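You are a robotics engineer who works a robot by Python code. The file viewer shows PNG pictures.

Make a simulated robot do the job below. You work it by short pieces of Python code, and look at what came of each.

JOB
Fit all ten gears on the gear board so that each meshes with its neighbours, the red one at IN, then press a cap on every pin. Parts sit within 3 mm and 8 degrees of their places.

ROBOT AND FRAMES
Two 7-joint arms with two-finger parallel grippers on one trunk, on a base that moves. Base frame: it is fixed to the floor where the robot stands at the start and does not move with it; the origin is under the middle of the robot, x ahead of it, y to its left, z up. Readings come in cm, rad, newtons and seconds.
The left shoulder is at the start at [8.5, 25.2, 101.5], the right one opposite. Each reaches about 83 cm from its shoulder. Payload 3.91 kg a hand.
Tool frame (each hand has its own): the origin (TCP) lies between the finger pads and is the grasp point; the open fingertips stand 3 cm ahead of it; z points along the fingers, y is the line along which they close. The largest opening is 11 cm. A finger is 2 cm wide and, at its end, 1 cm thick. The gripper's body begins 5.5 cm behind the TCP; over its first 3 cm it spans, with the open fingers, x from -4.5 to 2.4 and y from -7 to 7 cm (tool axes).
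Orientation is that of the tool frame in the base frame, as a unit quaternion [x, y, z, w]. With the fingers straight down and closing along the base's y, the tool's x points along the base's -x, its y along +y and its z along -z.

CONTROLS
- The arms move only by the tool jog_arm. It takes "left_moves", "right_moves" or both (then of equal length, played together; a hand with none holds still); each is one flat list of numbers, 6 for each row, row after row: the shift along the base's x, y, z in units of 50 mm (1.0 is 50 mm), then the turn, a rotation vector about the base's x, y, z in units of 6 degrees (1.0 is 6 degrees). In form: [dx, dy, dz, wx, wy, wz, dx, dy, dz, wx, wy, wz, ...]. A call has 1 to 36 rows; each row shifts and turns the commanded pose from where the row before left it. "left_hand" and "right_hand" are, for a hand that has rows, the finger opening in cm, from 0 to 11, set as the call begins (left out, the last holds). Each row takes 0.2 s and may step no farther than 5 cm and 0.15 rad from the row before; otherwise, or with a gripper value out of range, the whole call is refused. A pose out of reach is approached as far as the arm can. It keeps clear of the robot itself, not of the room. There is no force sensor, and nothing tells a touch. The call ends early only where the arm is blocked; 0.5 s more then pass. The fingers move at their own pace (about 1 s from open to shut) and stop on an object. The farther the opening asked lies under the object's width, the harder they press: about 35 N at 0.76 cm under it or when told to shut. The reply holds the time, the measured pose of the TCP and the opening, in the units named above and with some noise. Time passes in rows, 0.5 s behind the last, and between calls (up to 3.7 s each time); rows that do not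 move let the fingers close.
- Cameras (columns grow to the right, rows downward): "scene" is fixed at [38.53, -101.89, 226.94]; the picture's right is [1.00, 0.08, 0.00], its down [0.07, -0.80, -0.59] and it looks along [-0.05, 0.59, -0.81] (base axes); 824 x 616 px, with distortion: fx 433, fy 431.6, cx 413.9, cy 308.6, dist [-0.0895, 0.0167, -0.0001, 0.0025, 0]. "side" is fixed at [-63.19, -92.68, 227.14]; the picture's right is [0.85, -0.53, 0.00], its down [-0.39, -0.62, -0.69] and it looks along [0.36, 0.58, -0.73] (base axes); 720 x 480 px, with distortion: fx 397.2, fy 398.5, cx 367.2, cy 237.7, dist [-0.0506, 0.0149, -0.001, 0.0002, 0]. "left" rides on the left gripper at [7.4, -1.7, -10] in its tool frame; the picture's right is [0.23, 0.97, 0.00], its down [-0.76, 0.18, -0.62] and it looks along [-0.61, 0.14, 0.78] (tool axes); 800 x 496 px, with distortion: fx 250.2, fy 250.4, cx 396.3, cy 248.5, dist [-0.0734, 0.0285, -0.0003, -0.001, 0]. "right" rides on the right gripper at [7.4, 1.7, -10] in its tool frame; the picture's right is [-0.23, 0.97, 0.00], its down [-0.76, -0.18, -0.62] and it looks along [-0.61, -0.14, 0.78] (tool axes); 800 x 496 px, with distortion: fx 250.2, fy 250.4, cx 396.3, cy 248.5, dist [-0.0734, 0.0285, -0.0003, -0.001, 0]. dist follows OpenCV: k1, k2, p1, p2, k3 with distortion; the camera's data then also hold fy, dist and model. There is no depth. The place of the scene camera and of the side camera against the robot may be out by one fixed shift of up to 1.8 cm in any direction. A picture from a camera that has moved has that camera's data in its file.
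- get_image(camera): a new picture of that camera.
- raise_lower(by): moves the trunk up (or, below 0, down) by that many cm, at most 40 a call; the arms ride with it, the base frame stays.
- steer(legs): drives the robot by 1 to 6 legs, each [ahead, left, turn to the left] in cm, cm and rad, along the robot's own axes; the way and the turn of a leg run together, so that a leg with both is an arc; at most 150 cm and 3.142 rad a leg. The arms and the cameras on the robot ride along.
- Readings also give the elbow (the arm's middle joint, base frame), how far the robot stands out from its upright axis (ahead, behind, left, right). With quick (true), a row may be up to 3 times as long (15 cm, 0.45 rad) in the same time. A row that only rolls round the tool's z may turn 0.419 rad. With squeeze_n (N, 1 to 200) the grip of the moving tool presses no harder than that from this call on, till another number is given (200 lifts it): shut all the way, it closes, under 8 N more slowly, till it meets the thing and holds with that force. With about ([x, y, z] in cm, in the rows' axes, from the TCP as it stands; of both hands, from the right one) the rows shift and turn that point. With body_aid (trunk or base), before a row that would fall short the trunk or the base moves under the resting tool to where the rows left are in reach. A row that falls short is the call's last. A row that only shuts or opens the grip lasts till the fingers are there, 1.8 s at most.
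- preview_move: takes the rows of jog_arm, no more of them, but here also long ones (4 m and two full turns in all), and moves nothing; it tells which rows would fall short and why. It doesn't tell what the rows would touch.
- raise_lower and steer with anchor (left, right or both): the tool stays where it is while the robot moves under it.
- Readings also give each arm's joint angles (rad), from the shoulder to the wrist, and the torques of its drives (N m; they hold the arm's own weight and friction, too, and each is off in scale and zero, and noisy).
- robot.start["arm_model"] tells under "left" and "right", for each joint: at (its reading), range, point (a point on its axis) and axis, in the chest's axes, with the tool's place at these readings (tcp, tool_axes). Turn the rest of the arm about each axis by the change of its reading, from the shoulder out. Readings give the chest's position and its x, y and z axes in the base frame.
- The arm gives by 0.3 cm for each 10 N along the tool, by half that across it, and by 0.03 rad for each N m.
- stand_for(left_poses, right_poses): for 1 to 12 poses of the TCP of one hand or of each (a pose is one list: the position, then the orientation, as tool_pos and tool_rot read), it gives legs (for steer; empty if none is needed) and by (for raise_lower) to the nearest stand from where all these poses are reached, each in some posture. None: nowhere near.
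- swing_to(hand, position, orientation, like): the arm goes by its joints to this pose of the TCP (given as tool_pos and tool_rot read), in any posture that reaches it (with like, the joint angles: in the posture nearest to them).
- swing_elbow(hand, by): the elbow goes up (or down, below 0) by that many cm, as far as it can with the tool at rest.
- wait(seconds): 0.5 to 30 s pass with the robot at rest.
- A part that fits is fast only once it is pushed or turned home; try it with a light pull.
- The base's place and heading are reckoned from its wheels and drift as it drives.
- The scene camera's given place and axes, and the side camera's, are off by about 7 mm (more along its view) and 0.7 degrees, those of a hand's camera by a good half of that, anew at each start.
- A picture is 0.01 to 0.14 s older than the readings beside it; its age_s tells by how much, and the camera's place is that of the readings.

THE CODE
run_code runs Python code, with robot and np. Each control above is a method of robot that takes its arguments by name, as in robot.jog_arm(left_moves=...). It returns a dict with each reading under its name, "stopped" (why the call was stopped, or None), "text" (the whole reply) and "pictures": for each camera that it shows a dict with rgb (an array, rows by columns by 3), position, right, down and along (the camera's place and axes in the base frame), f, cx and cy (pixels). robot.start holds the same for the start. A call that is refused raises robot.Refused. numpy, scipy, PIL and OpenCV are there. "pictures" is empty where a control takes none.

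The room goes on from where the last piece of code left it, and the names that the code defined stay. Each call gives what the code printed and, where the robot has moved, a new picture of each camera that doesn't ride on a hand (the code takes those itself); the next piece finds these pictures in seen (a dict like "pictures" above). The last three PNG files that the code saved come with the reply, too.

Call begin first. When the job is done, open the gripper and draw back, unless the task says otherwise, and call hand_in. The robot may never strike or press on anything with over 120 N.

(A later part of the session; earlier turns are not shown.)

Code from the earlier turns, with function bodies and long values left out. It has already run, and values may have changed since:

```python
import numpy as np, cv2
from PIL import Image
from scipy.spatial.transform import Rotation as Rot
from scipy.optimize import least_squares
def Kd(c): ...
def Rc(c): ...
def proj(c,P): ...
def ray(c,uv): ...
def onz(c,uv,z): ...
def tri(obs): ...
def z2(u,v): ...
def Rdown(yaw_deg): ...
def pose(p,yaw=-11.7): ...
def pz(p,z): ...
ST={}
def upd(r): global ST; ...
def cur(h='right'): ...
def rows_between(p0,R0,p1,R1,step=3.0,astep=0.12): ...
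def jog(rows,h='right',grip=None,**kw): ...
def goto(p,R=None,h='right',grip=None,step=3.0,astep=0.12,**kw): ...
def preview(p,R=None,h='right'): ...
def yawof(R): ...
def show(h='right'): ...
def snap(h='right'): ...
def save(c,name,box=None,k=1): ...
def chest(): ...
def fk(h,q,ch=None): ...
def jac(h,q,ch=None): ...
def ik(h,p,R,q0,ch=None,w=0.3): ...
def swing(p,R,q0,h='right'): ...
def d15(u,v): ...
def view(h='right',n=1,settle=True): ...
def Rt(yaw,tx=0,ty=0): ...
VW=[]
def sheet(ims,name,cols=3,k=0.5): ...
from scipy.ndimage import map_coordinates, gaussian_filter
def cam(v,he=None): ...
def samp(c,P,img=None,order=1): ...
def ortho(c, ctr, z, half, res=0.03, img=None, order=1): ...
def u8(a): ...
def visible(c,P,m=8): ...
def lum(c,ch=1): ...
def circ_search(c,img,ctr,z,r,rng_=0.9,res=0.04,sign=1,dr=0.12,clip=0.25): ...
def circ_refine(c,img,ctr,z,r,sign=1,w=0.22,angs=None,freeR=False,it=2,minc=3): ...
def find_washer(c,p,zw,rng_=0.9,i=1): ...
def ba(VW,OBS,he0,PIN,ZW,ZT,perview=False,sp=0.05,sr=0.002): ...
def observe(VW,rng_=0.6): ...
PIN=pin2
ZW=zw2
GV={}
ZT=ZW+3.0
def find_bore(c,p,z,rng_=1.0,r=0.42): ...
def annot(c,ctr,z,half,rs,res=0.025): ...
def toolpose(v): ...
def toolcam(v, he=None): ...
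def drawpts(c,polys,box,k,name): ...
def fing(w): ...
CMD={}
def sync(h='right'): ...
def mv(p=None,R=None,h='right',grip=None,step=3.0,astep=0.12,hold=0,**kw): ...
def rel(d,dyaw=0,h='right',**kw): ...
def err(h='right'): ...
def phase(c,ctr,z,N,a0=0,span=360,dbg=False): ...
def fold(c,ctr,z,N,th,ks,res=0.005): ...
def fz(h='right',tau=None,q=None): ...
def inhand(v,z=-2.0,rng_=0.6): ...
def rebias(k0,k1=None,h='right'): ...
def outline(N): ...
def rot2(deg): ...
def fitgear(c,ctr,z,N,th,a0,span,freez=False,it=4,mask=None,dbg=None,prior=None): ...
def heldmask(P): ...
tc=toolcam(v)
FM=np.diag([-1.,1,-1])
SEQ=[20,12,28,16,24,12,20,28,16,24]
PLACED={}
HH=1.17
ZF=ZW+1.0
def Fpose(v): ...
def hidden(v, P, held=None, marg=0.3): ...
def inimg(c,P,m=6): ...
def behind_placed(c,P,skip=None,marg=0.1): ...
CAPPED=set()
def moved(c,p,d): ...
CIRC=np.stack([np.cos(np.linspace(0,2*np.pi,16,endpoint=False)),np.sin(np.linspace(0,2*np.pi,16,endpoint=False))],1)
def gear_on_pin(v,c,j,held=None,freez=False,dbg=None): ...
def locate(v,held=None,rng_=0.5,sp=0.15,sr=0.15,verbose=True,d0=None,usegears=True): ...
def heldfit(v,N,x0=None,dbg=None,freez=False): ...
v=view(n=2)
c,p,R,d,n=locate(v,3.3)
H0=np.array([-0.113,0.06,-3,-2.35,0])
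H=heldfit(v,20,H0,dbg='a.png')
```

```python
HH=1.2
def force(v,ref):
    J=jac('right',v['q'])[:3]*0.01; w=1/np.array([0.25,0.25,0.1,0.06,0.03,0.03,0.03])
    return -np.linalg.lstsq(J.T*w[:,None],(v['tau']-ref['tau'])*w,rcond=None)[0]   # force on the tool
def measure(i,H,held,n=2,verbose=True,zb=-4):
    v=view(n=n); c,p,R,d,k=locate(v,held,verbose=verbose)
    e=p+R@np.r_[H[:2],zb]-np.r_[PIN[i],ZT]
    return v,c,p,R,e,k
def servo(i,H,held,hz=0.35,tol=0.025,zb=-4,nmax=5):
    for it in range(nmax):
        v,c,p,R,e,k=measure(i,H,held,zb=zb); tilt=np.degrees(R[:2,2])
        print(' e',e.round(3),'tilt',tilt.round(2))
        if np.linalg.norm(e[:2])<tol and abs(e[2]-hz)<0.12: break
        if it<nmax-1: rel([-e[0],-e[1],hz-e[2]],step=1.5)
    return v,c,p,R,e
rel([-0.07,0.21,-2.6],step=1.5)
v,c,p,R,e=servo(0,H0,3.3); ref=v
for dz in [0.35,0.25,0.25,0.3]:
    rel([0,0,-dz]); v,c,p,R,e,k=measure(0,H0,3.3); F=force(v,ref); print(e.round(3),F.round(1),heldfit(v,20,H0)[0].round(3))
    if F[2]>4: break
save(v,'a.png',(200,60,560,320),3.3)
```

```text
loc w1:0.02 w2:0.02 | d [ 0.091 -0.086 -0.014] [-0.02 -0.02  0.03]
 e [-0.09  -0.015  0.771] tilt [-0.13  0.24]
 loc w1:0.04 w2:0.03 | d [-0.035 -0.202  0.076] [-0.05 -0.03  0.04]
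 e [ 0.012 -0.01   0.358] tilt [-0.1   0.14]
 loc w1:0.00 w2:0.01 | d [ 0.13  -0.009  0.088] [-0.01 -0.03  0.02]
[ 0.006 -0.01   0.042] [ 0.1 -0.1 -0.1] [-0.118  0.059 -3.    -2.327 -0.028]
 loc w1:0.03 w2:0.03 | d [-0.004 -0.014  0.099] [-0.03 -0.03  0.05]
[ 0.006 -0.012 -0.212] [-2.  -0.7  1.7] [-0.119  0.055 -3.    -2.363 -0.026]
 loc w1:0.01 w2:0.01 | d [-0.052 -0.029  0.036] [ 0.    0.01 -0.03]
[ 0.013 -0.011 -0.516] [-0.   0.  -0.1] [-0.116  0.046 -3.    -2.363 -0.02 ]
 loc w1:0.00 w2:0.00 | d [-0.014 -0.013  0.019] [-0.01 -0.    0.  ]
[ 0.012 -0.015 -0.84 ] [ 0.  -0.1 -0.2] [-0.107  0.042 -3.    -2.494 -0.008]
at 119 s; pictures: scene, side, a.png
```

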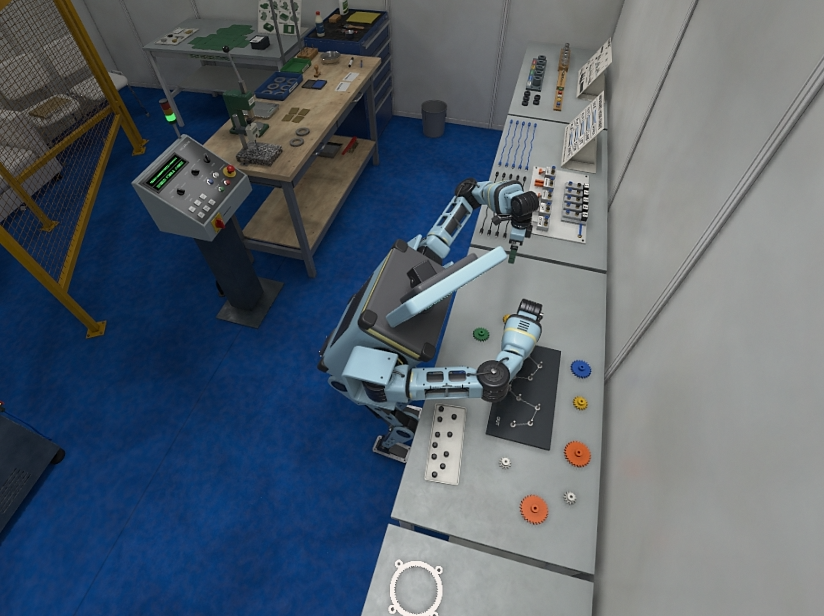

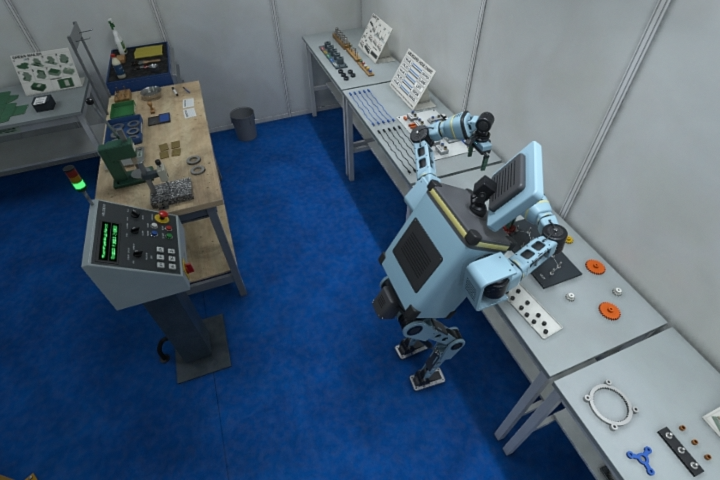

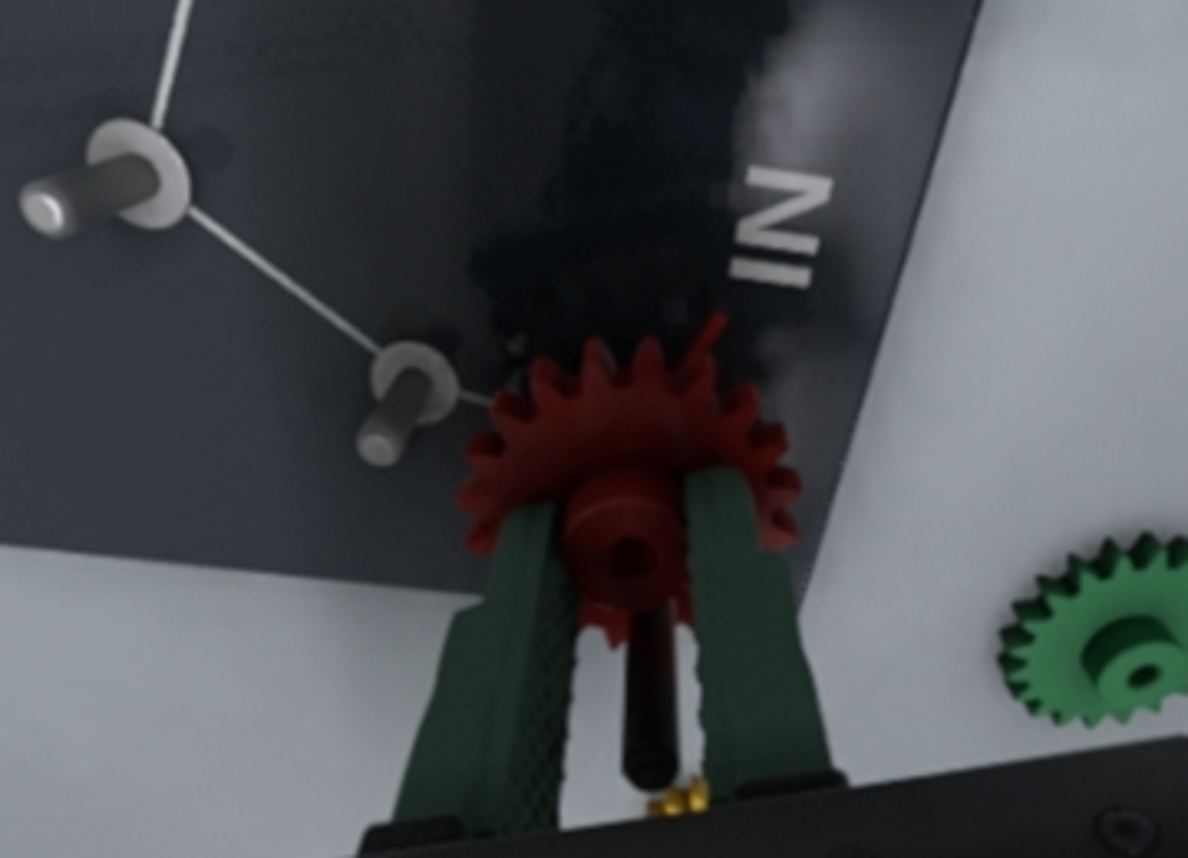

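```python
for dz in [0.7,0.7,0.5,0.15,0.12,0.1,0.1,0.1]:
    rel([0,0,-dz]); v,c,p,R,e,k=measure(0,H0,3.3,verbose=False); F=force(v,ref); print(k,CMD['right'][0].round(2),e.round(3),F.round(1),heldfit(v,20,H0)[0].round(3))
    if F[2]>2.5: break
save(v,'a.png',(200,60,560,320),3.3)
```

```text
2 [ 68.67 -14.81  92.13] [ 0.008 -0.004 -1.529] [-1.8 -1.2  0.5] [-0.101  0.047 -3.    -2.384 -0.006]
2 [ 68.67 -14.81  91.43] [-0.015 -0.02  -2.092] [-1.9 -2.8  0.3] [-0.098  0.054 -3.    -2.334 -0.005]
2 [ 68.67 -14.81  90.93] [-0.004 -0.014 -2.634] [-1.7 -1.3  0.4] [-0.096  0.057 -3.    -2.303 -0.006]
2 [ 68.67 -14.81  90.78] [ 0.005 -0.018 -2.786] [-1.9 -1.2  0.8] [-0.097  0.055 -3.    -2.339 -0.003]
2 [ 68.67 -14.81  90.66] [ 0.006 -0.016 -2.897] [ 0.  -0.3  0. ] [-0.096  0.059 -3.    -2.293 -0.005]
2 [ 68.67 -14.81  90.56] [ 0.005 -0.021 -2.963] [ 0.3 -0.3  1.6] [-0.099  0.057 -3.    -2.33  -0.006]
2 [ 68.67 -14.81  90.46] [ 0.008 -0.02  -2.962] [-1.7 -2.6  4.9] [-0.098  0.055 -3.    -2.357 -0.004]
at 126 s; pictures: scene, side, a.png
```

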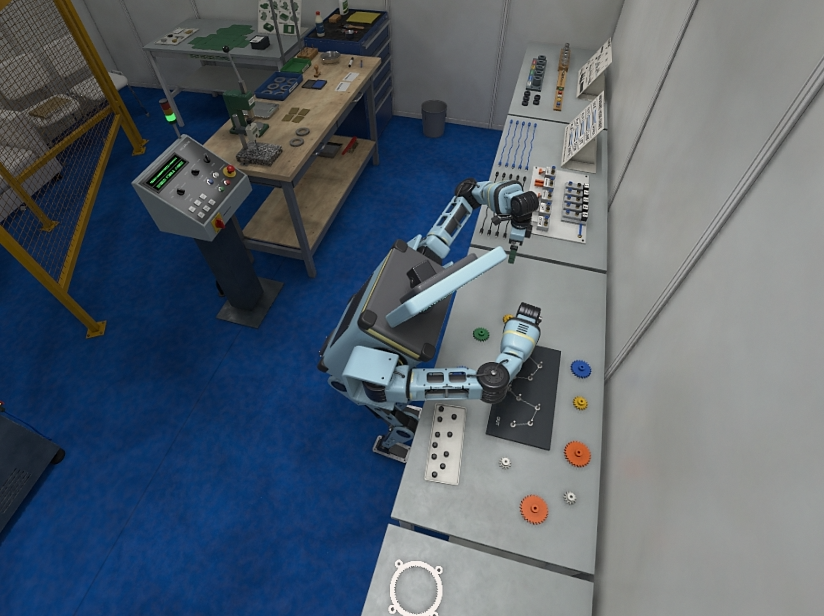

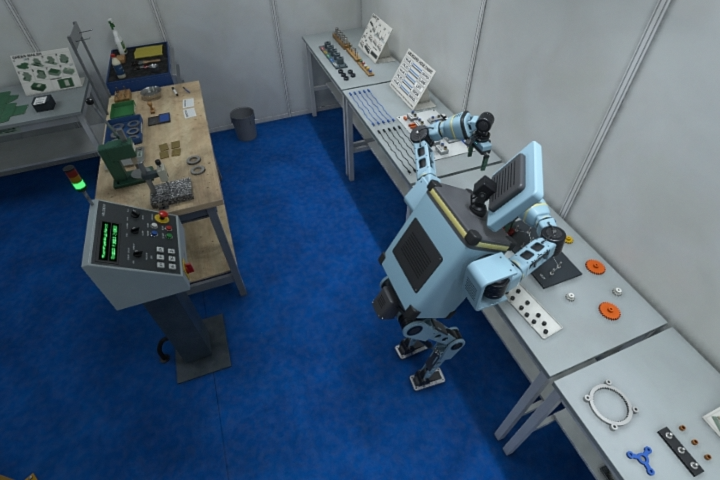

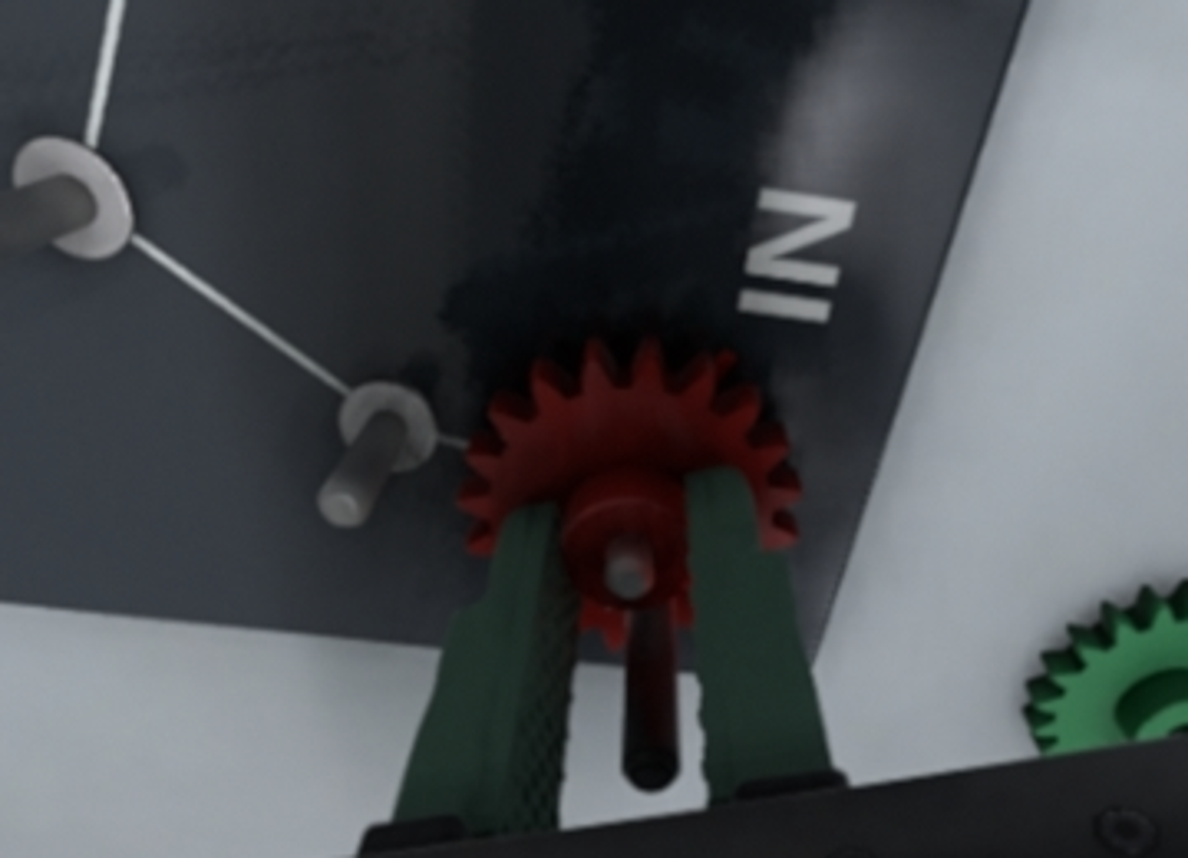

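```python
def release(w=3.4,up=7):
    rel([0,0,0.15]); mv(grip=w,hold=3); rel([0,0,up],step=1.5)
release(); PLACED[0]=None
def check(js,held=None,n=3,freez=True,dbg=None):
    v=view(n=n); c,p,R,d,k=locate(v,held); out={}
    for j in js:
        g=gear_on_pin(v,c,j,held,dbg=dbg if j==js[-1] else None)
        if g is None: print(j,'not seen'); continue
        gz=gear_on_pin(v,c,j,held,True) if freez else g
        print(' gear',j,'dxy',(g[0][:2]-PIN[j]).round(3),'th %.2f'%g[0][3],'dz %.2f'%(gz[0][2]-ZF),'res %.3f n %d F %.2f arc %d'%g[1:]); out[j]=g[0][3]
    return v,c,out
mv([PIN[0][0]+4,PIN[0][1]-3,98],Rdown(10))
v,c,o=check([0],dbg='a.png'); PLACED.update(o)
save(v,'b.png',k=1.5)
```

```text
loc w1:0.06 w3:0.09 w4:0.12 w5:0.04 w6:0.01 g0:0.37 | d [ 0.149 -0.053 -0.064] [-0.   -0.06 -0.  ]
 gear 0 dxy [0.023 0.017] th 7.50 dz 0.09 res 0.012 n 196 F 0.49 arc 360
at 133 s; pictures: scene, side, a.png, b.png
```

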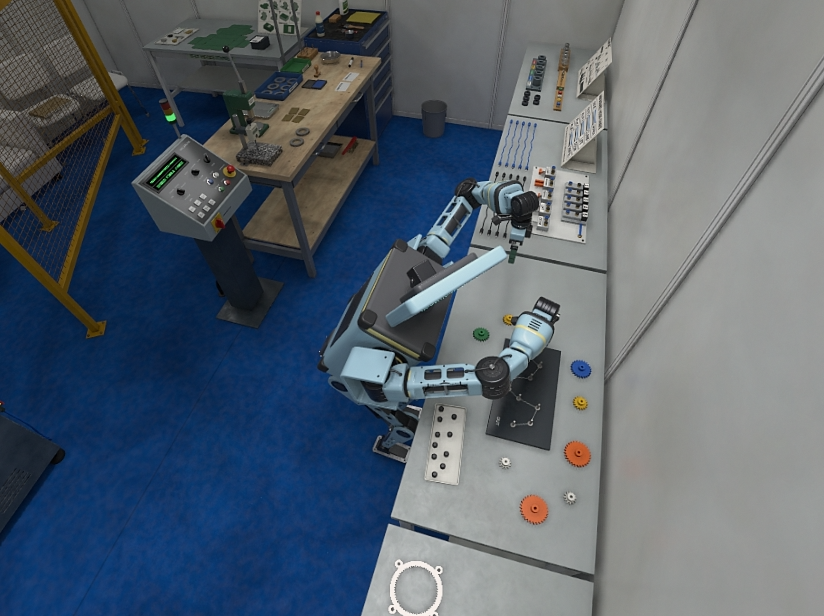

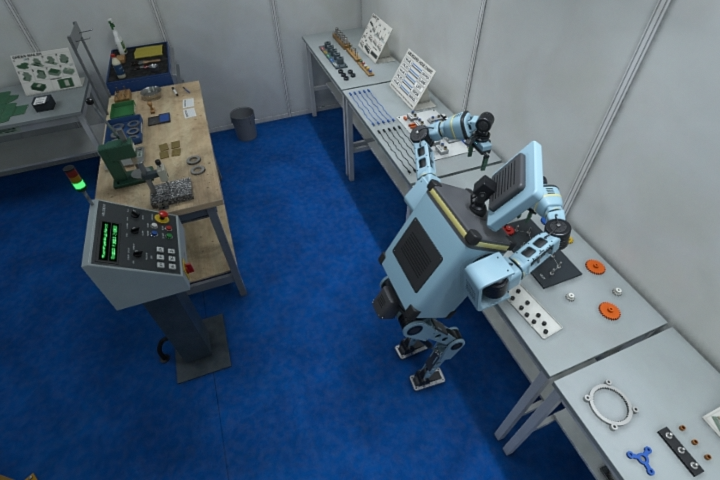

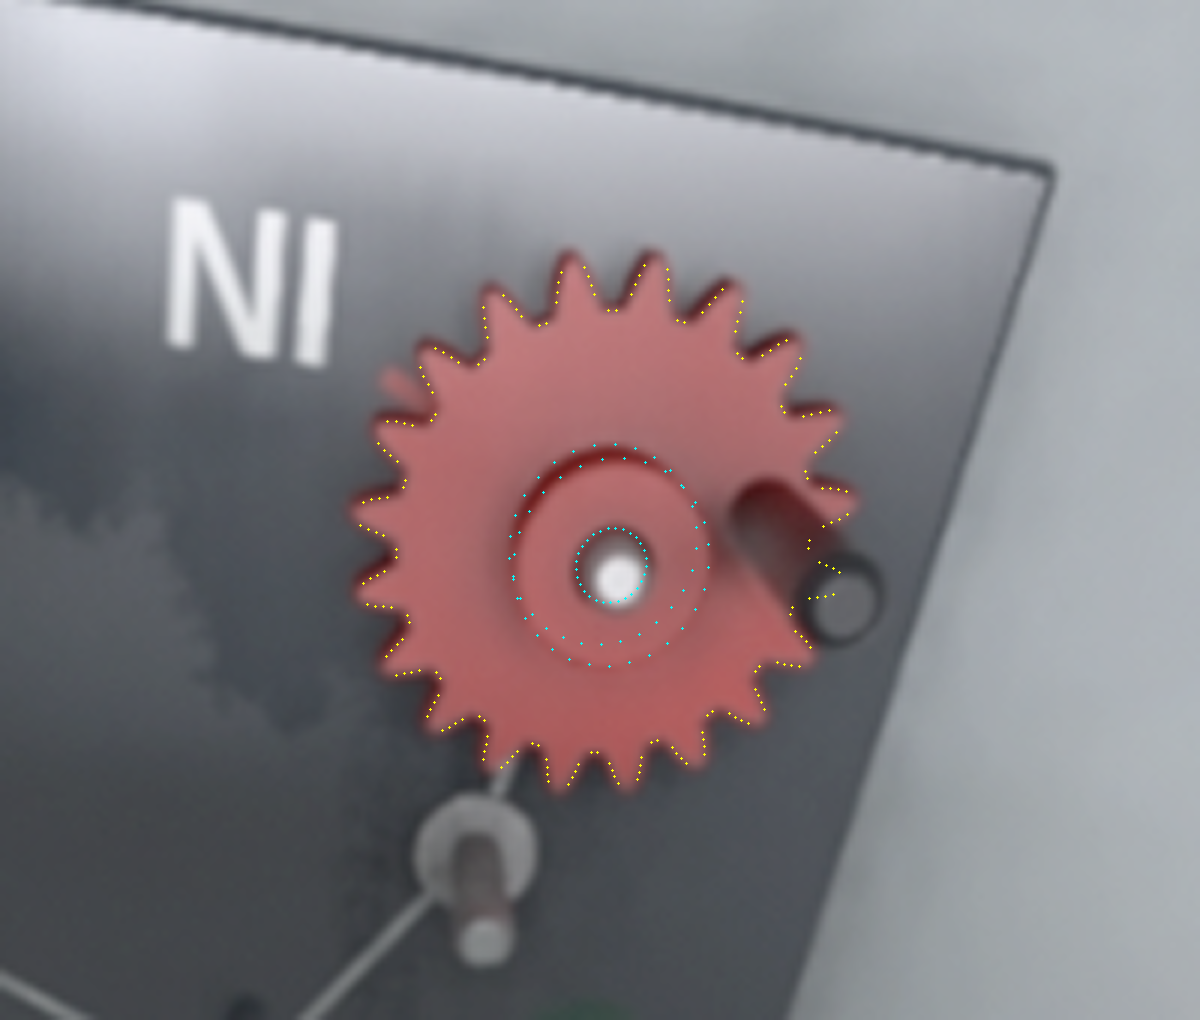

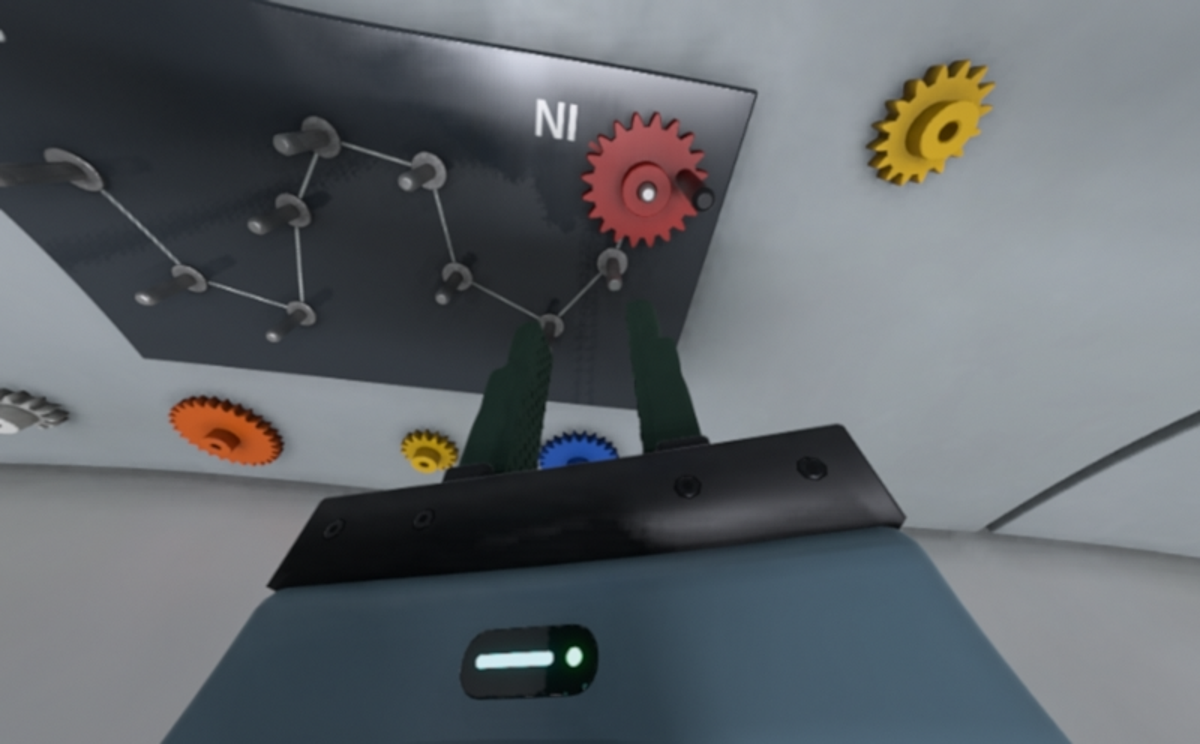

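```python
ZG=89.0   # commanded TCP height at which the fingertips touch a gear's face on the table
def travel(xy,yaw,z=97.5,grip=None):
    p0,R0=CMD['right']
    if p0[2]<z-0.05: mv([p0[0],p0[1],z],step=2)
    tgt=[xy[0],xy[1],z]; R=Rdown(yaw); t=preview(tgt,R)
    if 'every row' not in t: raise RuntimeError(t)
    mv(tgt,R,grip=grip,step=3.5)
def tool2base(d):
    R=CMD['right'][1].as_matrix()@FM; return R@np.array(d,float)
def pick(xy,N,yaw,tag=''):
    travel(xy,yaw,grip=3.6)
    for z,rg_ in [(93,1.5),(91,0.5)]:
        p=CMD['right'][0]; mv([p[0],p[1],z],step=2); v=view(n=2); zb=ZG-3+HH-z
        q,rr,fr,s_=find_bore(toolcam(v),[0,0],zb,rg_); print(' bore',z,q.round(3),round(rr,2),round(fr,2),round(float(s_),2))
        if s_<0.6 or fr<0.5: save(v,'a.png',k=1.5); raise RuntimeError('bore not found')
        rel(tool2base([q[0],q[1]-0.06,0])*[1,1,0])
    v=view(n=2); tc=toolcam(v); zf=ZG-3-91
    q,rr,fr,s_=find_bore(tc,[0,0],zf+HH,0.3); th,st=phase(tc,q,zf,N,180,130)
    g=fitgear(tc,q,zf,N,th,180,170,True); print(' fit',q.round(3),g[0].round(3),round(g[1],3),'expected z',zf)
    p=CMD['right'][0]; mv([p[0],p[1],ZG+0.35],step=1,grip=3.1); ref=view()
    for z in [ZG+0.1,ZG,ZG-0.08,ZG-0.16,ZG-0.24,ZG-0.32]:
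        mv([p[0],p[1],z]); v=view(); F=force(v,ref); print('  z',round(z,2),F.round(1))
        if F[2]>1.5: break
    rel([0,0,max(0,F[2]*0.03-0.01)])
    mv(grip=0,hold=4); print(' width',ST['right_grip_width'])
    rel([0,0,3],step=1); v=view(n=4)
    H=heldfit(v,N,[0,0.06,-3,g[0][3]],dbg='a.png'); Hz=heldfit(v,N,H[0],freez=True)
    print(' held',H[0].round(3),round(H[1],3),H[2],'free z',Hz[0].round(3),'bore',inhand(v,-3+HH,0.3),'w',v['w'])
    return H[0],v
H1,v=pick([63.7,-57.82],12,-12)
```

```text
bore 93 [0.213 0.121] 0.46 0.92 0.92
 bore 91 [-0.092  0.056] 0.41 0.62 0.77
 fit [-0.104  0.035] [-0.036  0.05  -4.988 15.823 -0.008] 0.009 expected z -5.0
  z 89.1 [-0.1 -0.1  0.3]
  z 89.0 [-0.1 -0.1  0.4]
  z 88.92 [ 0.1 -0.2  0.7]
  z 88.84 [-0.2 -0.4  2.9]
 width 2.28
 held [-0.001  0.109 -3.    16.492  0.013] 0.026 28 free z [-0.009  0.227 -2.885 20.243  0.006] bore (array([0.05298739, 0.06861295]), np.float64(0.46000013682682334), np.float64(0.7361111111111112), np.float32(1.0)) w 2.28
at 148 s; pictures: scene, side, a.png
```

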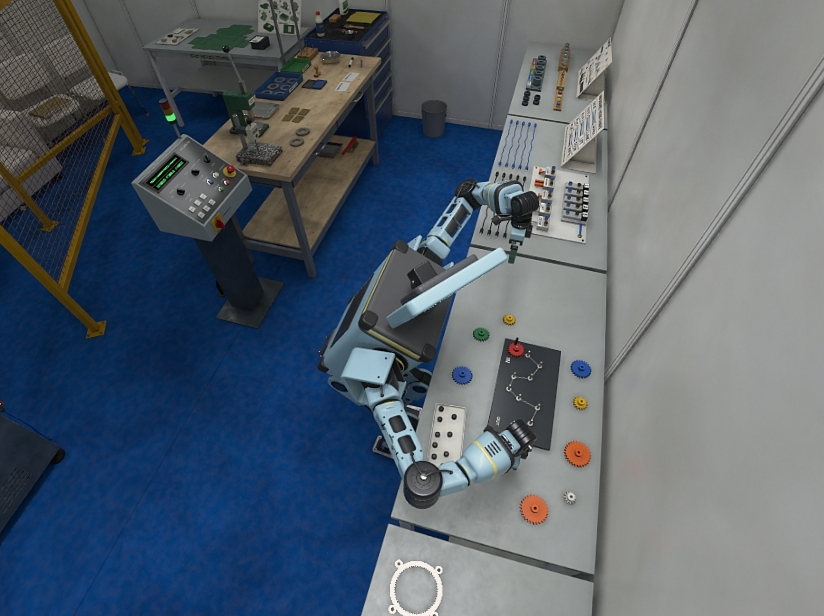

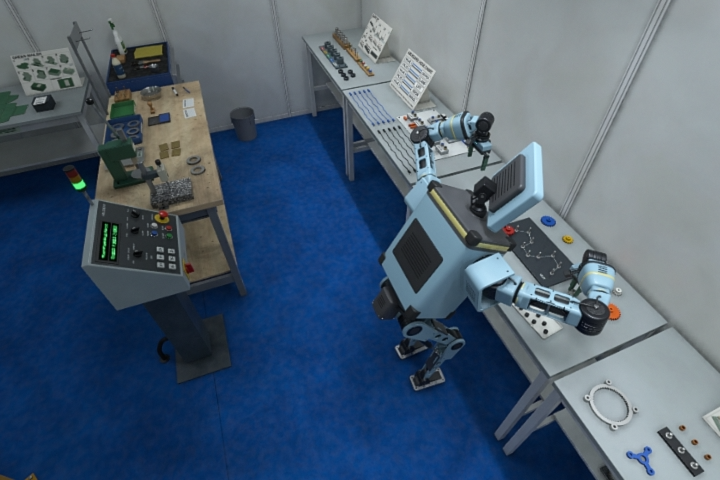

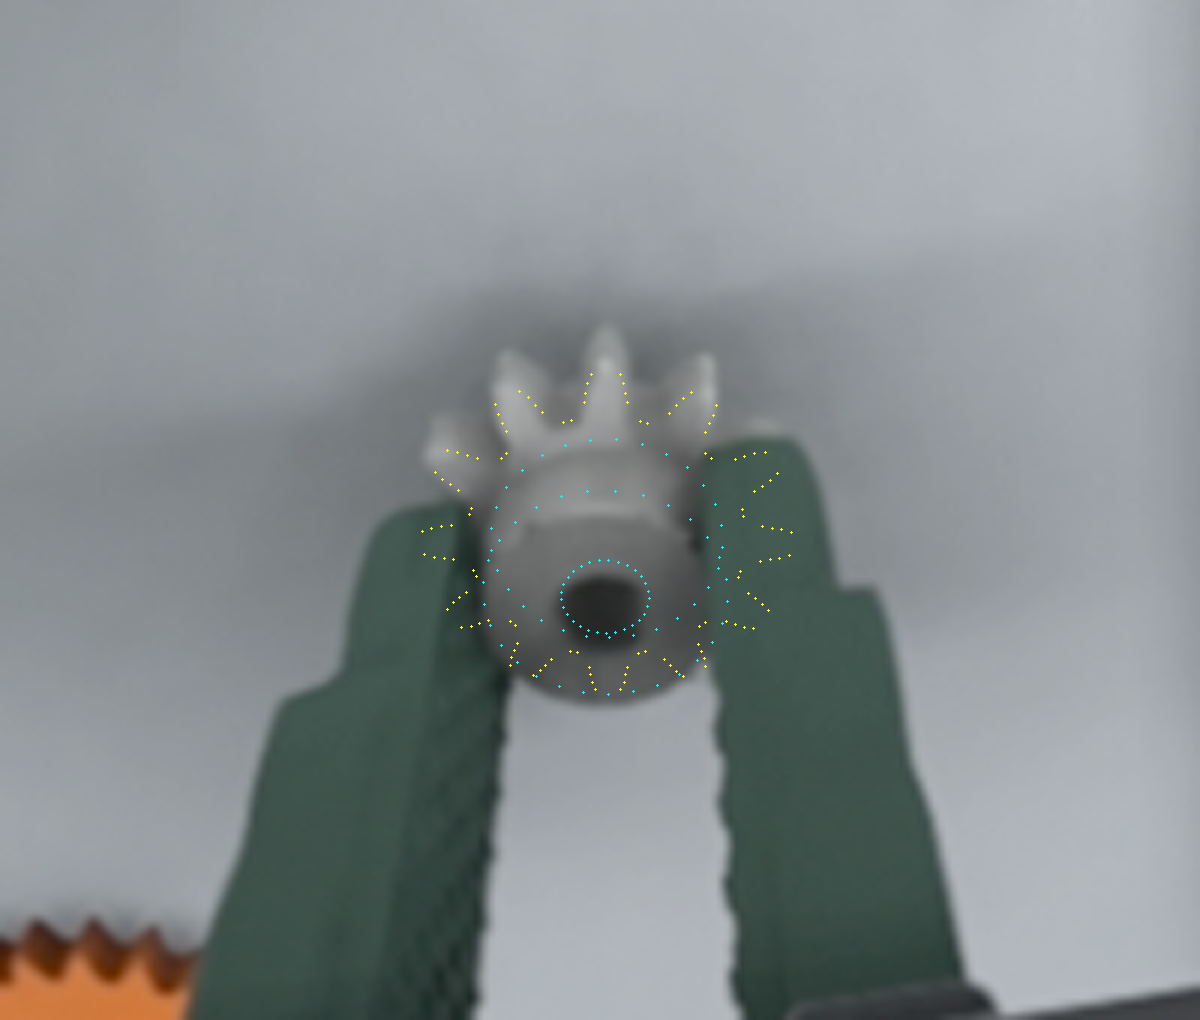

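```python
def heldwhite(v,th,dbg=None):
    q=inhand(v,-3+HH,0.3)[0]; tc=toolcam(v)
    g=fitgear(tc,q,-3,12,th,180,200,mask=heldmask,prior=3.0,dbg=dbg)
    return g,phase(tc,q,-3,12,180,75),q
print(heldwhite(v,16))
def mesh_angle(i,th_prev,j=None):
    j=i-1 if j is None else j
    d=PIN[i]-PIN[j]; phi=np.degrees(np.arctan2(d[1],d[0]))
    return (phi+180+(180-(th_prev-phi)*SEQ[j])/SEQ[i])%(360/SEQ[i])
def wrapN(a,N): P=360/N; return (a+P/2)%P-P/2
def mesh_err(i,thi,thj,j=None):  # mm along the pitch circle
    return np.radians(wrapN(thi-mesh_angle(i,thj,j),SEQ[i]))*0.15*SEQ[i]*10
def meshyaw(i,H,yaw0): return yaw0+wrapN(mesh_angle(i,PLACED[i-1])-H[3]-yaw0,SEQ[i])
H1=np.array([0.053,0.065,-3,16,0])
yaw=meshyaw(1,H1,70); print(yaw)
travel(PIN[1],yaw,97.5)
v,c,o=check([0],2.1); print(heldwhite(v,16,'a.png'))
save(v,'b.png',k=1.5)
```

```text
((array([ 0.05290837,  0.06864514, -3.        , 15.48371107,  0.01125115]), np.float64(0.00023705592957345978), np.int64(28)), (np.float64(-14.820942398846887), np.float64(0.9660428252257007)), array([0.05298739, 0.06861295]))
80.35362698891291
 loc w2:0.00 w3:0.00 g0:0.15 | d [ 0.159 -0.044 -0.041] [-0.01 -0.03  0.03]
 gear 0 dxy [-0.003  0.013] th 7.40 dz 0.26 res 0.009 n 106 F 0.53 arc 185
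((array([ 0.06120701,  0.06013789, -3.        , 15.91851461, -0.05031834]), np.float64(0.00042022312577554705), np.int64(24)), (np.float64(-10.395419048637578), np.float64(0.5161812260428801)), array([0.06106693, 0.06017861]))
at 152 s; pictures: scene, side, a.png, b.png
```

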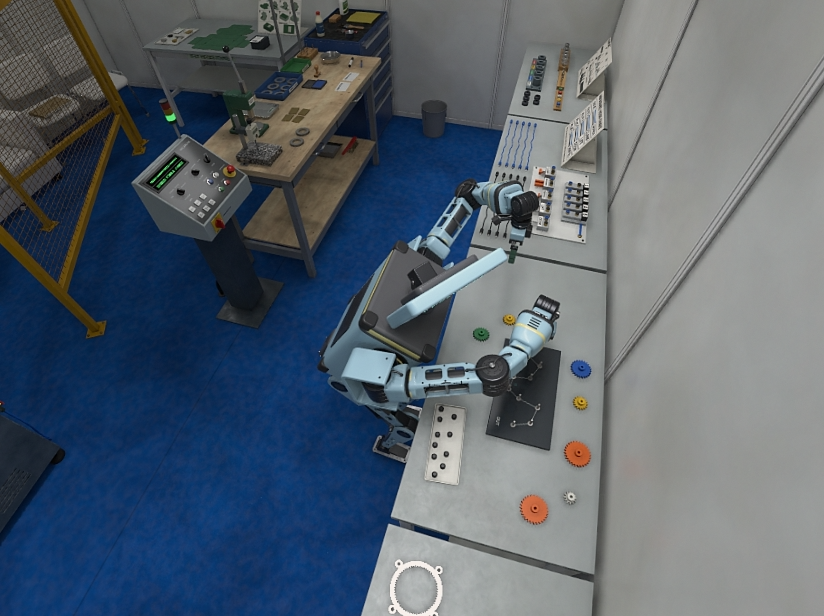

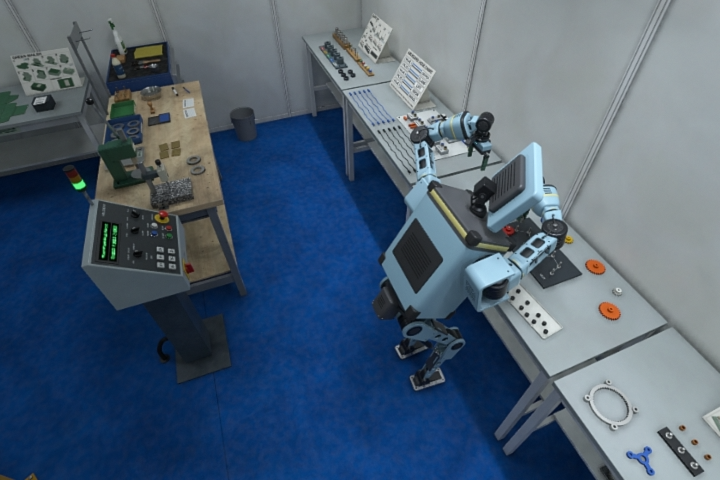

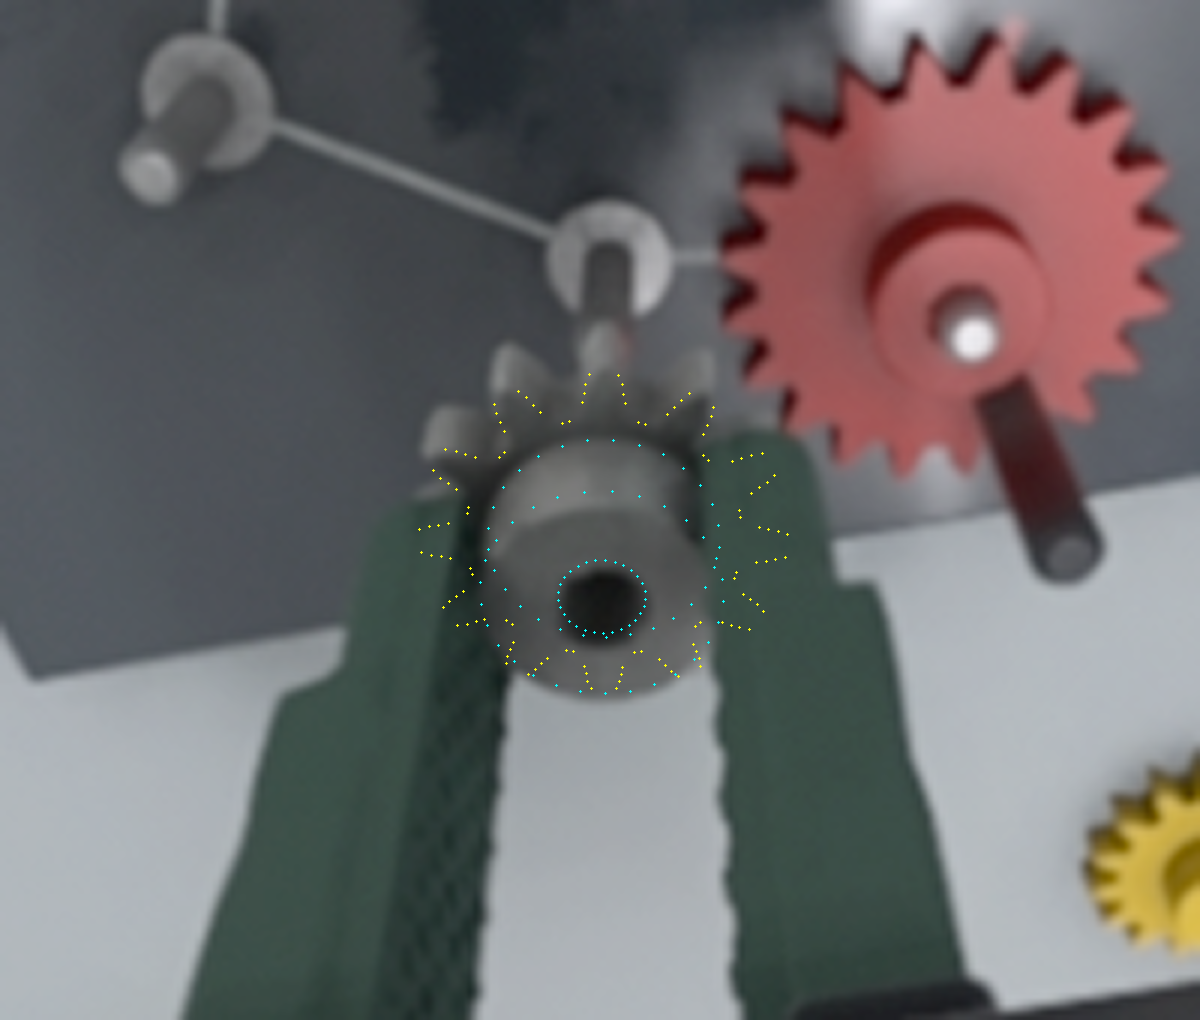

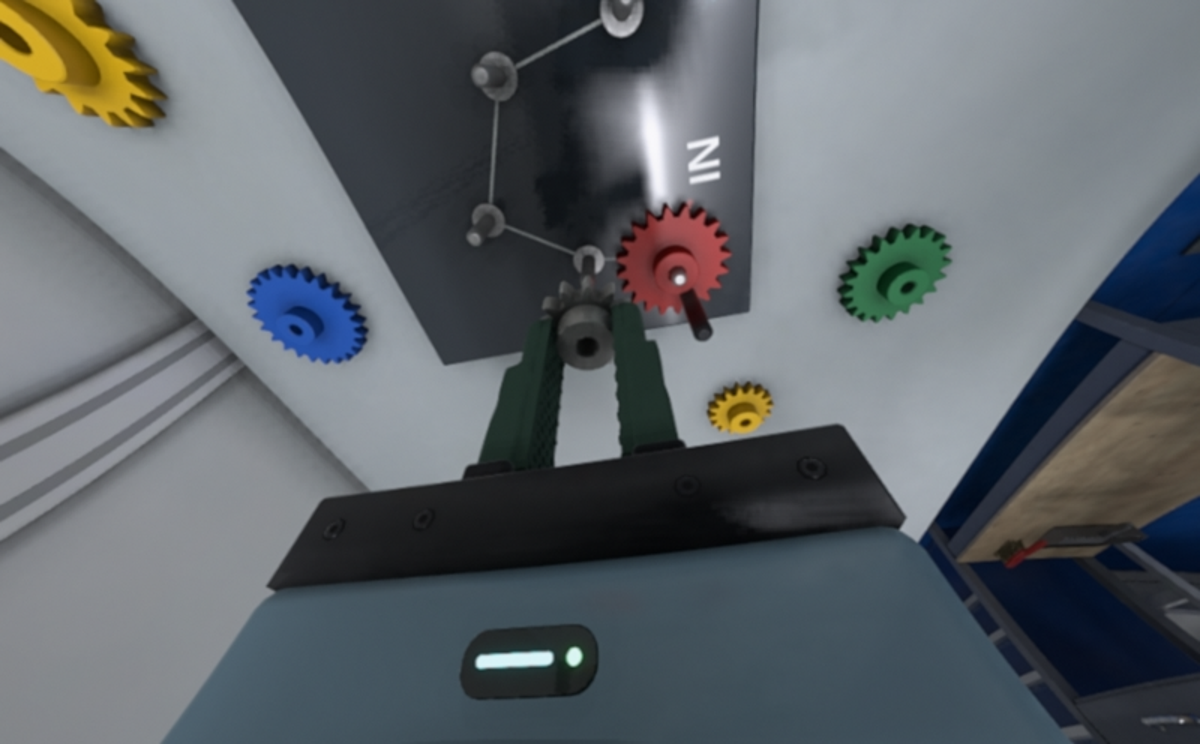

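```python
def yawF(R): return np.degrees(np.arctan2(R[1,0],R[0,0]))
def insert(i,H):
    N=SEQ[i]; held=0.15*N+0.3
    v,c,p,R,e,k=measure(i,H,held)
    rel([-e[0],-e[1],0.9-e[2]],wrapN(mesh_angle(i,PLACED[i-1])-H[3]-yawF(R),N),step=1.5)
    v,c,p,R,e=servo(i,H,held); ref=v
    if np.linalg.norm(e[:2])>0.06: raise RuntimeError('not centred')
    g=gear_on_pin(v,c,i-1,held)
    print(' neighbour now',None if g is None else (g[0][3].round(2),round(g[1],3),g[2],g[4]),'stored',round(PLACED[i-1],2),'mesh err mm %.2f'%mesh_err(i,H[3]+yawF(R),PLACED[i-1]))
    z0=CMD['right'][0][2]-e[2]; seated=False
    for ez in [-0.05,-0.25,-0.55,-1.2,-1.85,-2.1,-2.35,-2.8,-2.95,-3.05,-3.13,-3.21,-3.3]:
        p0=CMD['right'][0]; mv([p0[0],p0[1],z0+ez],step=0.5); v,c,p,R,e,k=measure(i,H,held,n=1,verbose=False); F=force(v,ref)
        print('  ',ez,k,e.round(3),F.round(1))
        if F[2]>3.0:
            seated=e[2]<-2.85; break
    save(v,'a.png',(200,60,560,320),3.3)
    print('seated' if seated else 'NOT SEATED'); return seated,H[3]+yawF(R)
H1=np.array([0.057,0.063,-3,15.6,0])
ok,th=insert(1,H1)
```

```text
loc w2:0.02 w3:0.01 g0:0.21 | d [ 0.157 -0.063 -0.025] [-0.01 -0.04 -0.  ]
 loc w2:0.02 w3:0.01 g0:0.15 | d [ 0.054 -0.118  0.071] [-0.03 -0.02  0.05]
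 e [-0.01   0.021  0.941] tilt [-0.22  0.21]
 loc w2:0.04 w3:0.02 g0:0.17 | d [ 0.003 -0.018 -0.079] [-0.02  0.01  0.09]
 e [0.002 0.006 0.32 ] tilt [-0.32  0.26]
 neighbour now (np.float64(7.52), np.float64(0.009), np.int64(91), np.float64(163.5)) stored 7.5 mesh err mm 0.11
   -0.05 3 [ 0.008 -0.007 -0.067] [ 0.   0.  -0.2]
   -0.25 3 [ 0.012 -0.014 -0.23 ] [ 0.1 -0.1 -0.2]
   -0.55 3 [ 0.013  0.001 -0.556] [ 0.  -0.  -0.2]
   -1.2 3 [ 0.015  0.003 -1.244] [ 0.1 -0.  -0.2]
   -1.85 3 [ 0.006  0.004 -1.892] [ 0.2 -0.1 -0.2]
   -2.1 3 [ 0.017  0.004 -2.147] [ 0.3 -0.2 -0.2]
   -2.35 3 [ 0.014  0.004 -2.454] [ 0.2 -0.1 -0.3]
   -2.8 3 [ 0.013  0.005 -2.849] [ 0.3 -0.1 -0. ]
   -2.95 3 [ 0.015  0.002 -2.962] [ 0.4 -0.3  1.3]
   -3.05 3 [ 0.014  0.002 -2.958] [ 0.3 -0.3  2.9]
   -3.13 3 [ 0.014  0.002 -2.96 ] [ 0.3 -0.3  5. ]
seated
at 167 s; pictures: scene, side, a.png
```

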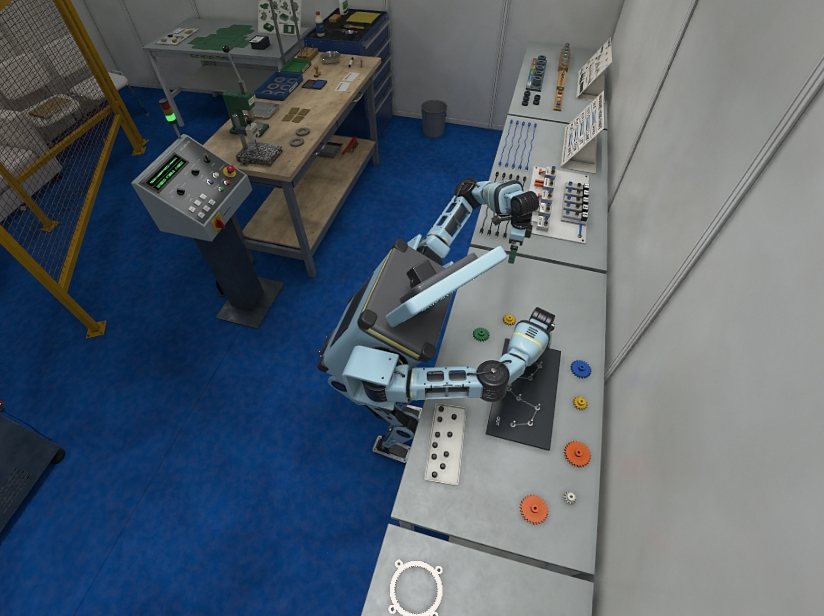

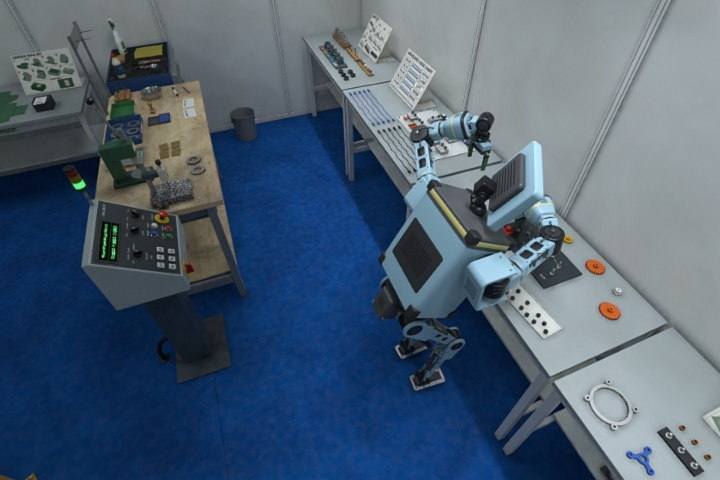

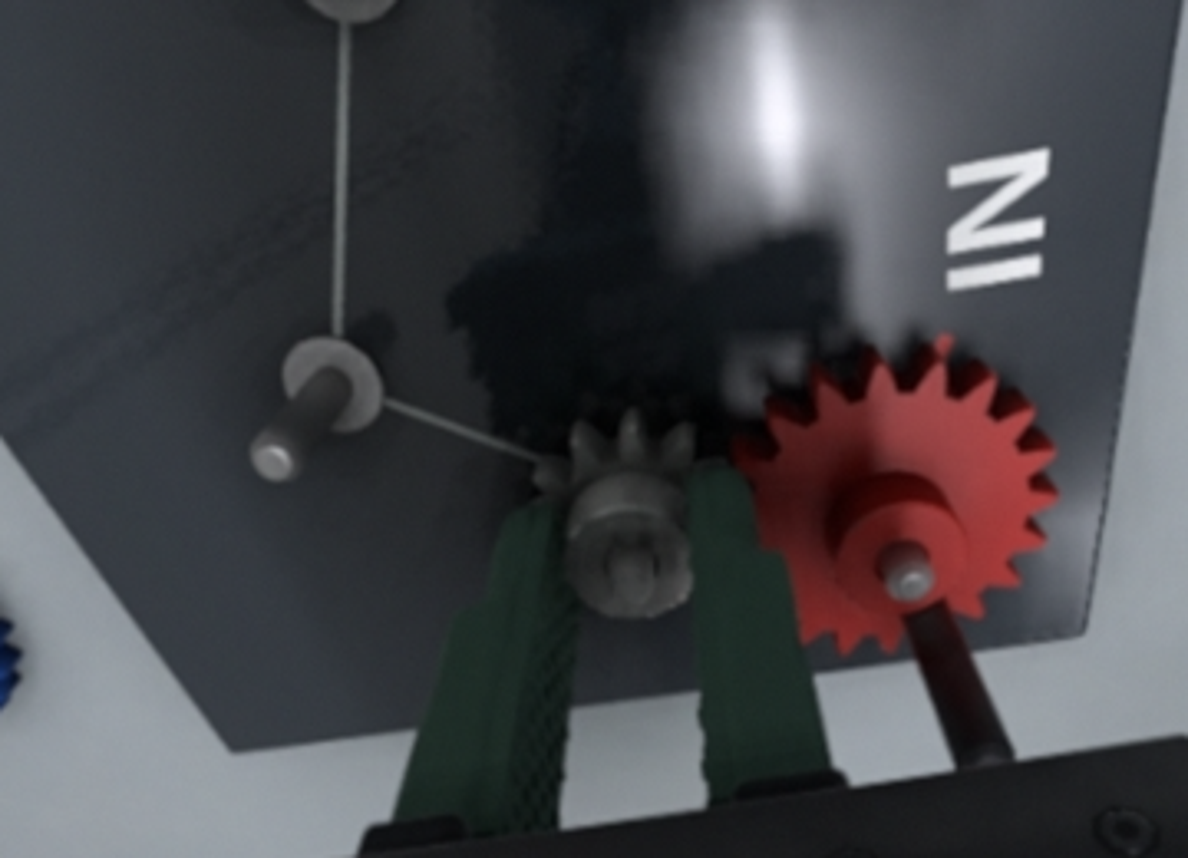

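```python
def finish(i,th,yaw=10,dbg='b.png'):
    release(3.2); PLACED[i]=th%(360/SEQ[i])
    m=(PIN[i]*2+PIN[i-1])/3; t=m+rot2(yaw)@np.array([4.5,-2.0]); travel(t,yaw,97.6)
    v,c,o=check([i-1,i]); print(' expected %.2f'%PLACED[i]); 
    if i in o and i-1 in o: print(' mesh err mm %.2f'%mesh_err(i,o[i],o[i-1]))
    PLACED.update(o); uv=proj(c,np.r_[m,ZF])[0]; save(v,dbg,(uv[0]-130,uv[1]-90,uv[0]+130,uv[1]+90),4)
finish(1,th)
H2,v=pick([72.45,-71.84],28,-12)
```

```text
loc w2:0.07 w3:0.05 w4:0.08 w6:0.05 g0:0.68 g1:0.16 | d [-0.033 -0.162  0.102] [0.05 0.05 0.03]
 gear 0 dxy [-0.027  0.03 ] th 6.92 dz 0.04 res 0.016 n 176 F 0.13 arc 321
 gear 1 dxy [0.011 0.003] th 6.85 dz 0.15 res 0.003 n 81 F 0.53 arc 296
 expected 6.66
 mesh err mm -0.15
 bore 93 [0.281 0.224] 0.44 0.93 0.99
 bore 91 [0.008 0.029] 0.46 0.85 0.96
 fit [-0.005  0.025] [-0.014  0.041 -4.961 -4.521 -0.018] 0.01 expected z -5.0
  z 89.1 [-0.1 -0.   0.1]
  z 89.0 [-0.1  0.   1.1]
  z 88.92 [ 0.1 -0.3  2.6]
 width 2.27
 held [ 0.005  0.057 -3.    -4.834 -0.021] 0.014 153 free z [ 0.005  0.057 -2.999 -4.834 -0.021] bore (array([0.03799309, 0.06857067]), np.float64(0.46411787986324055), np.float64(0.8611111111111112), np.float32(1.0)) w 2.27
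at 188 s; pictures: scene, side, b.png, a.png
```

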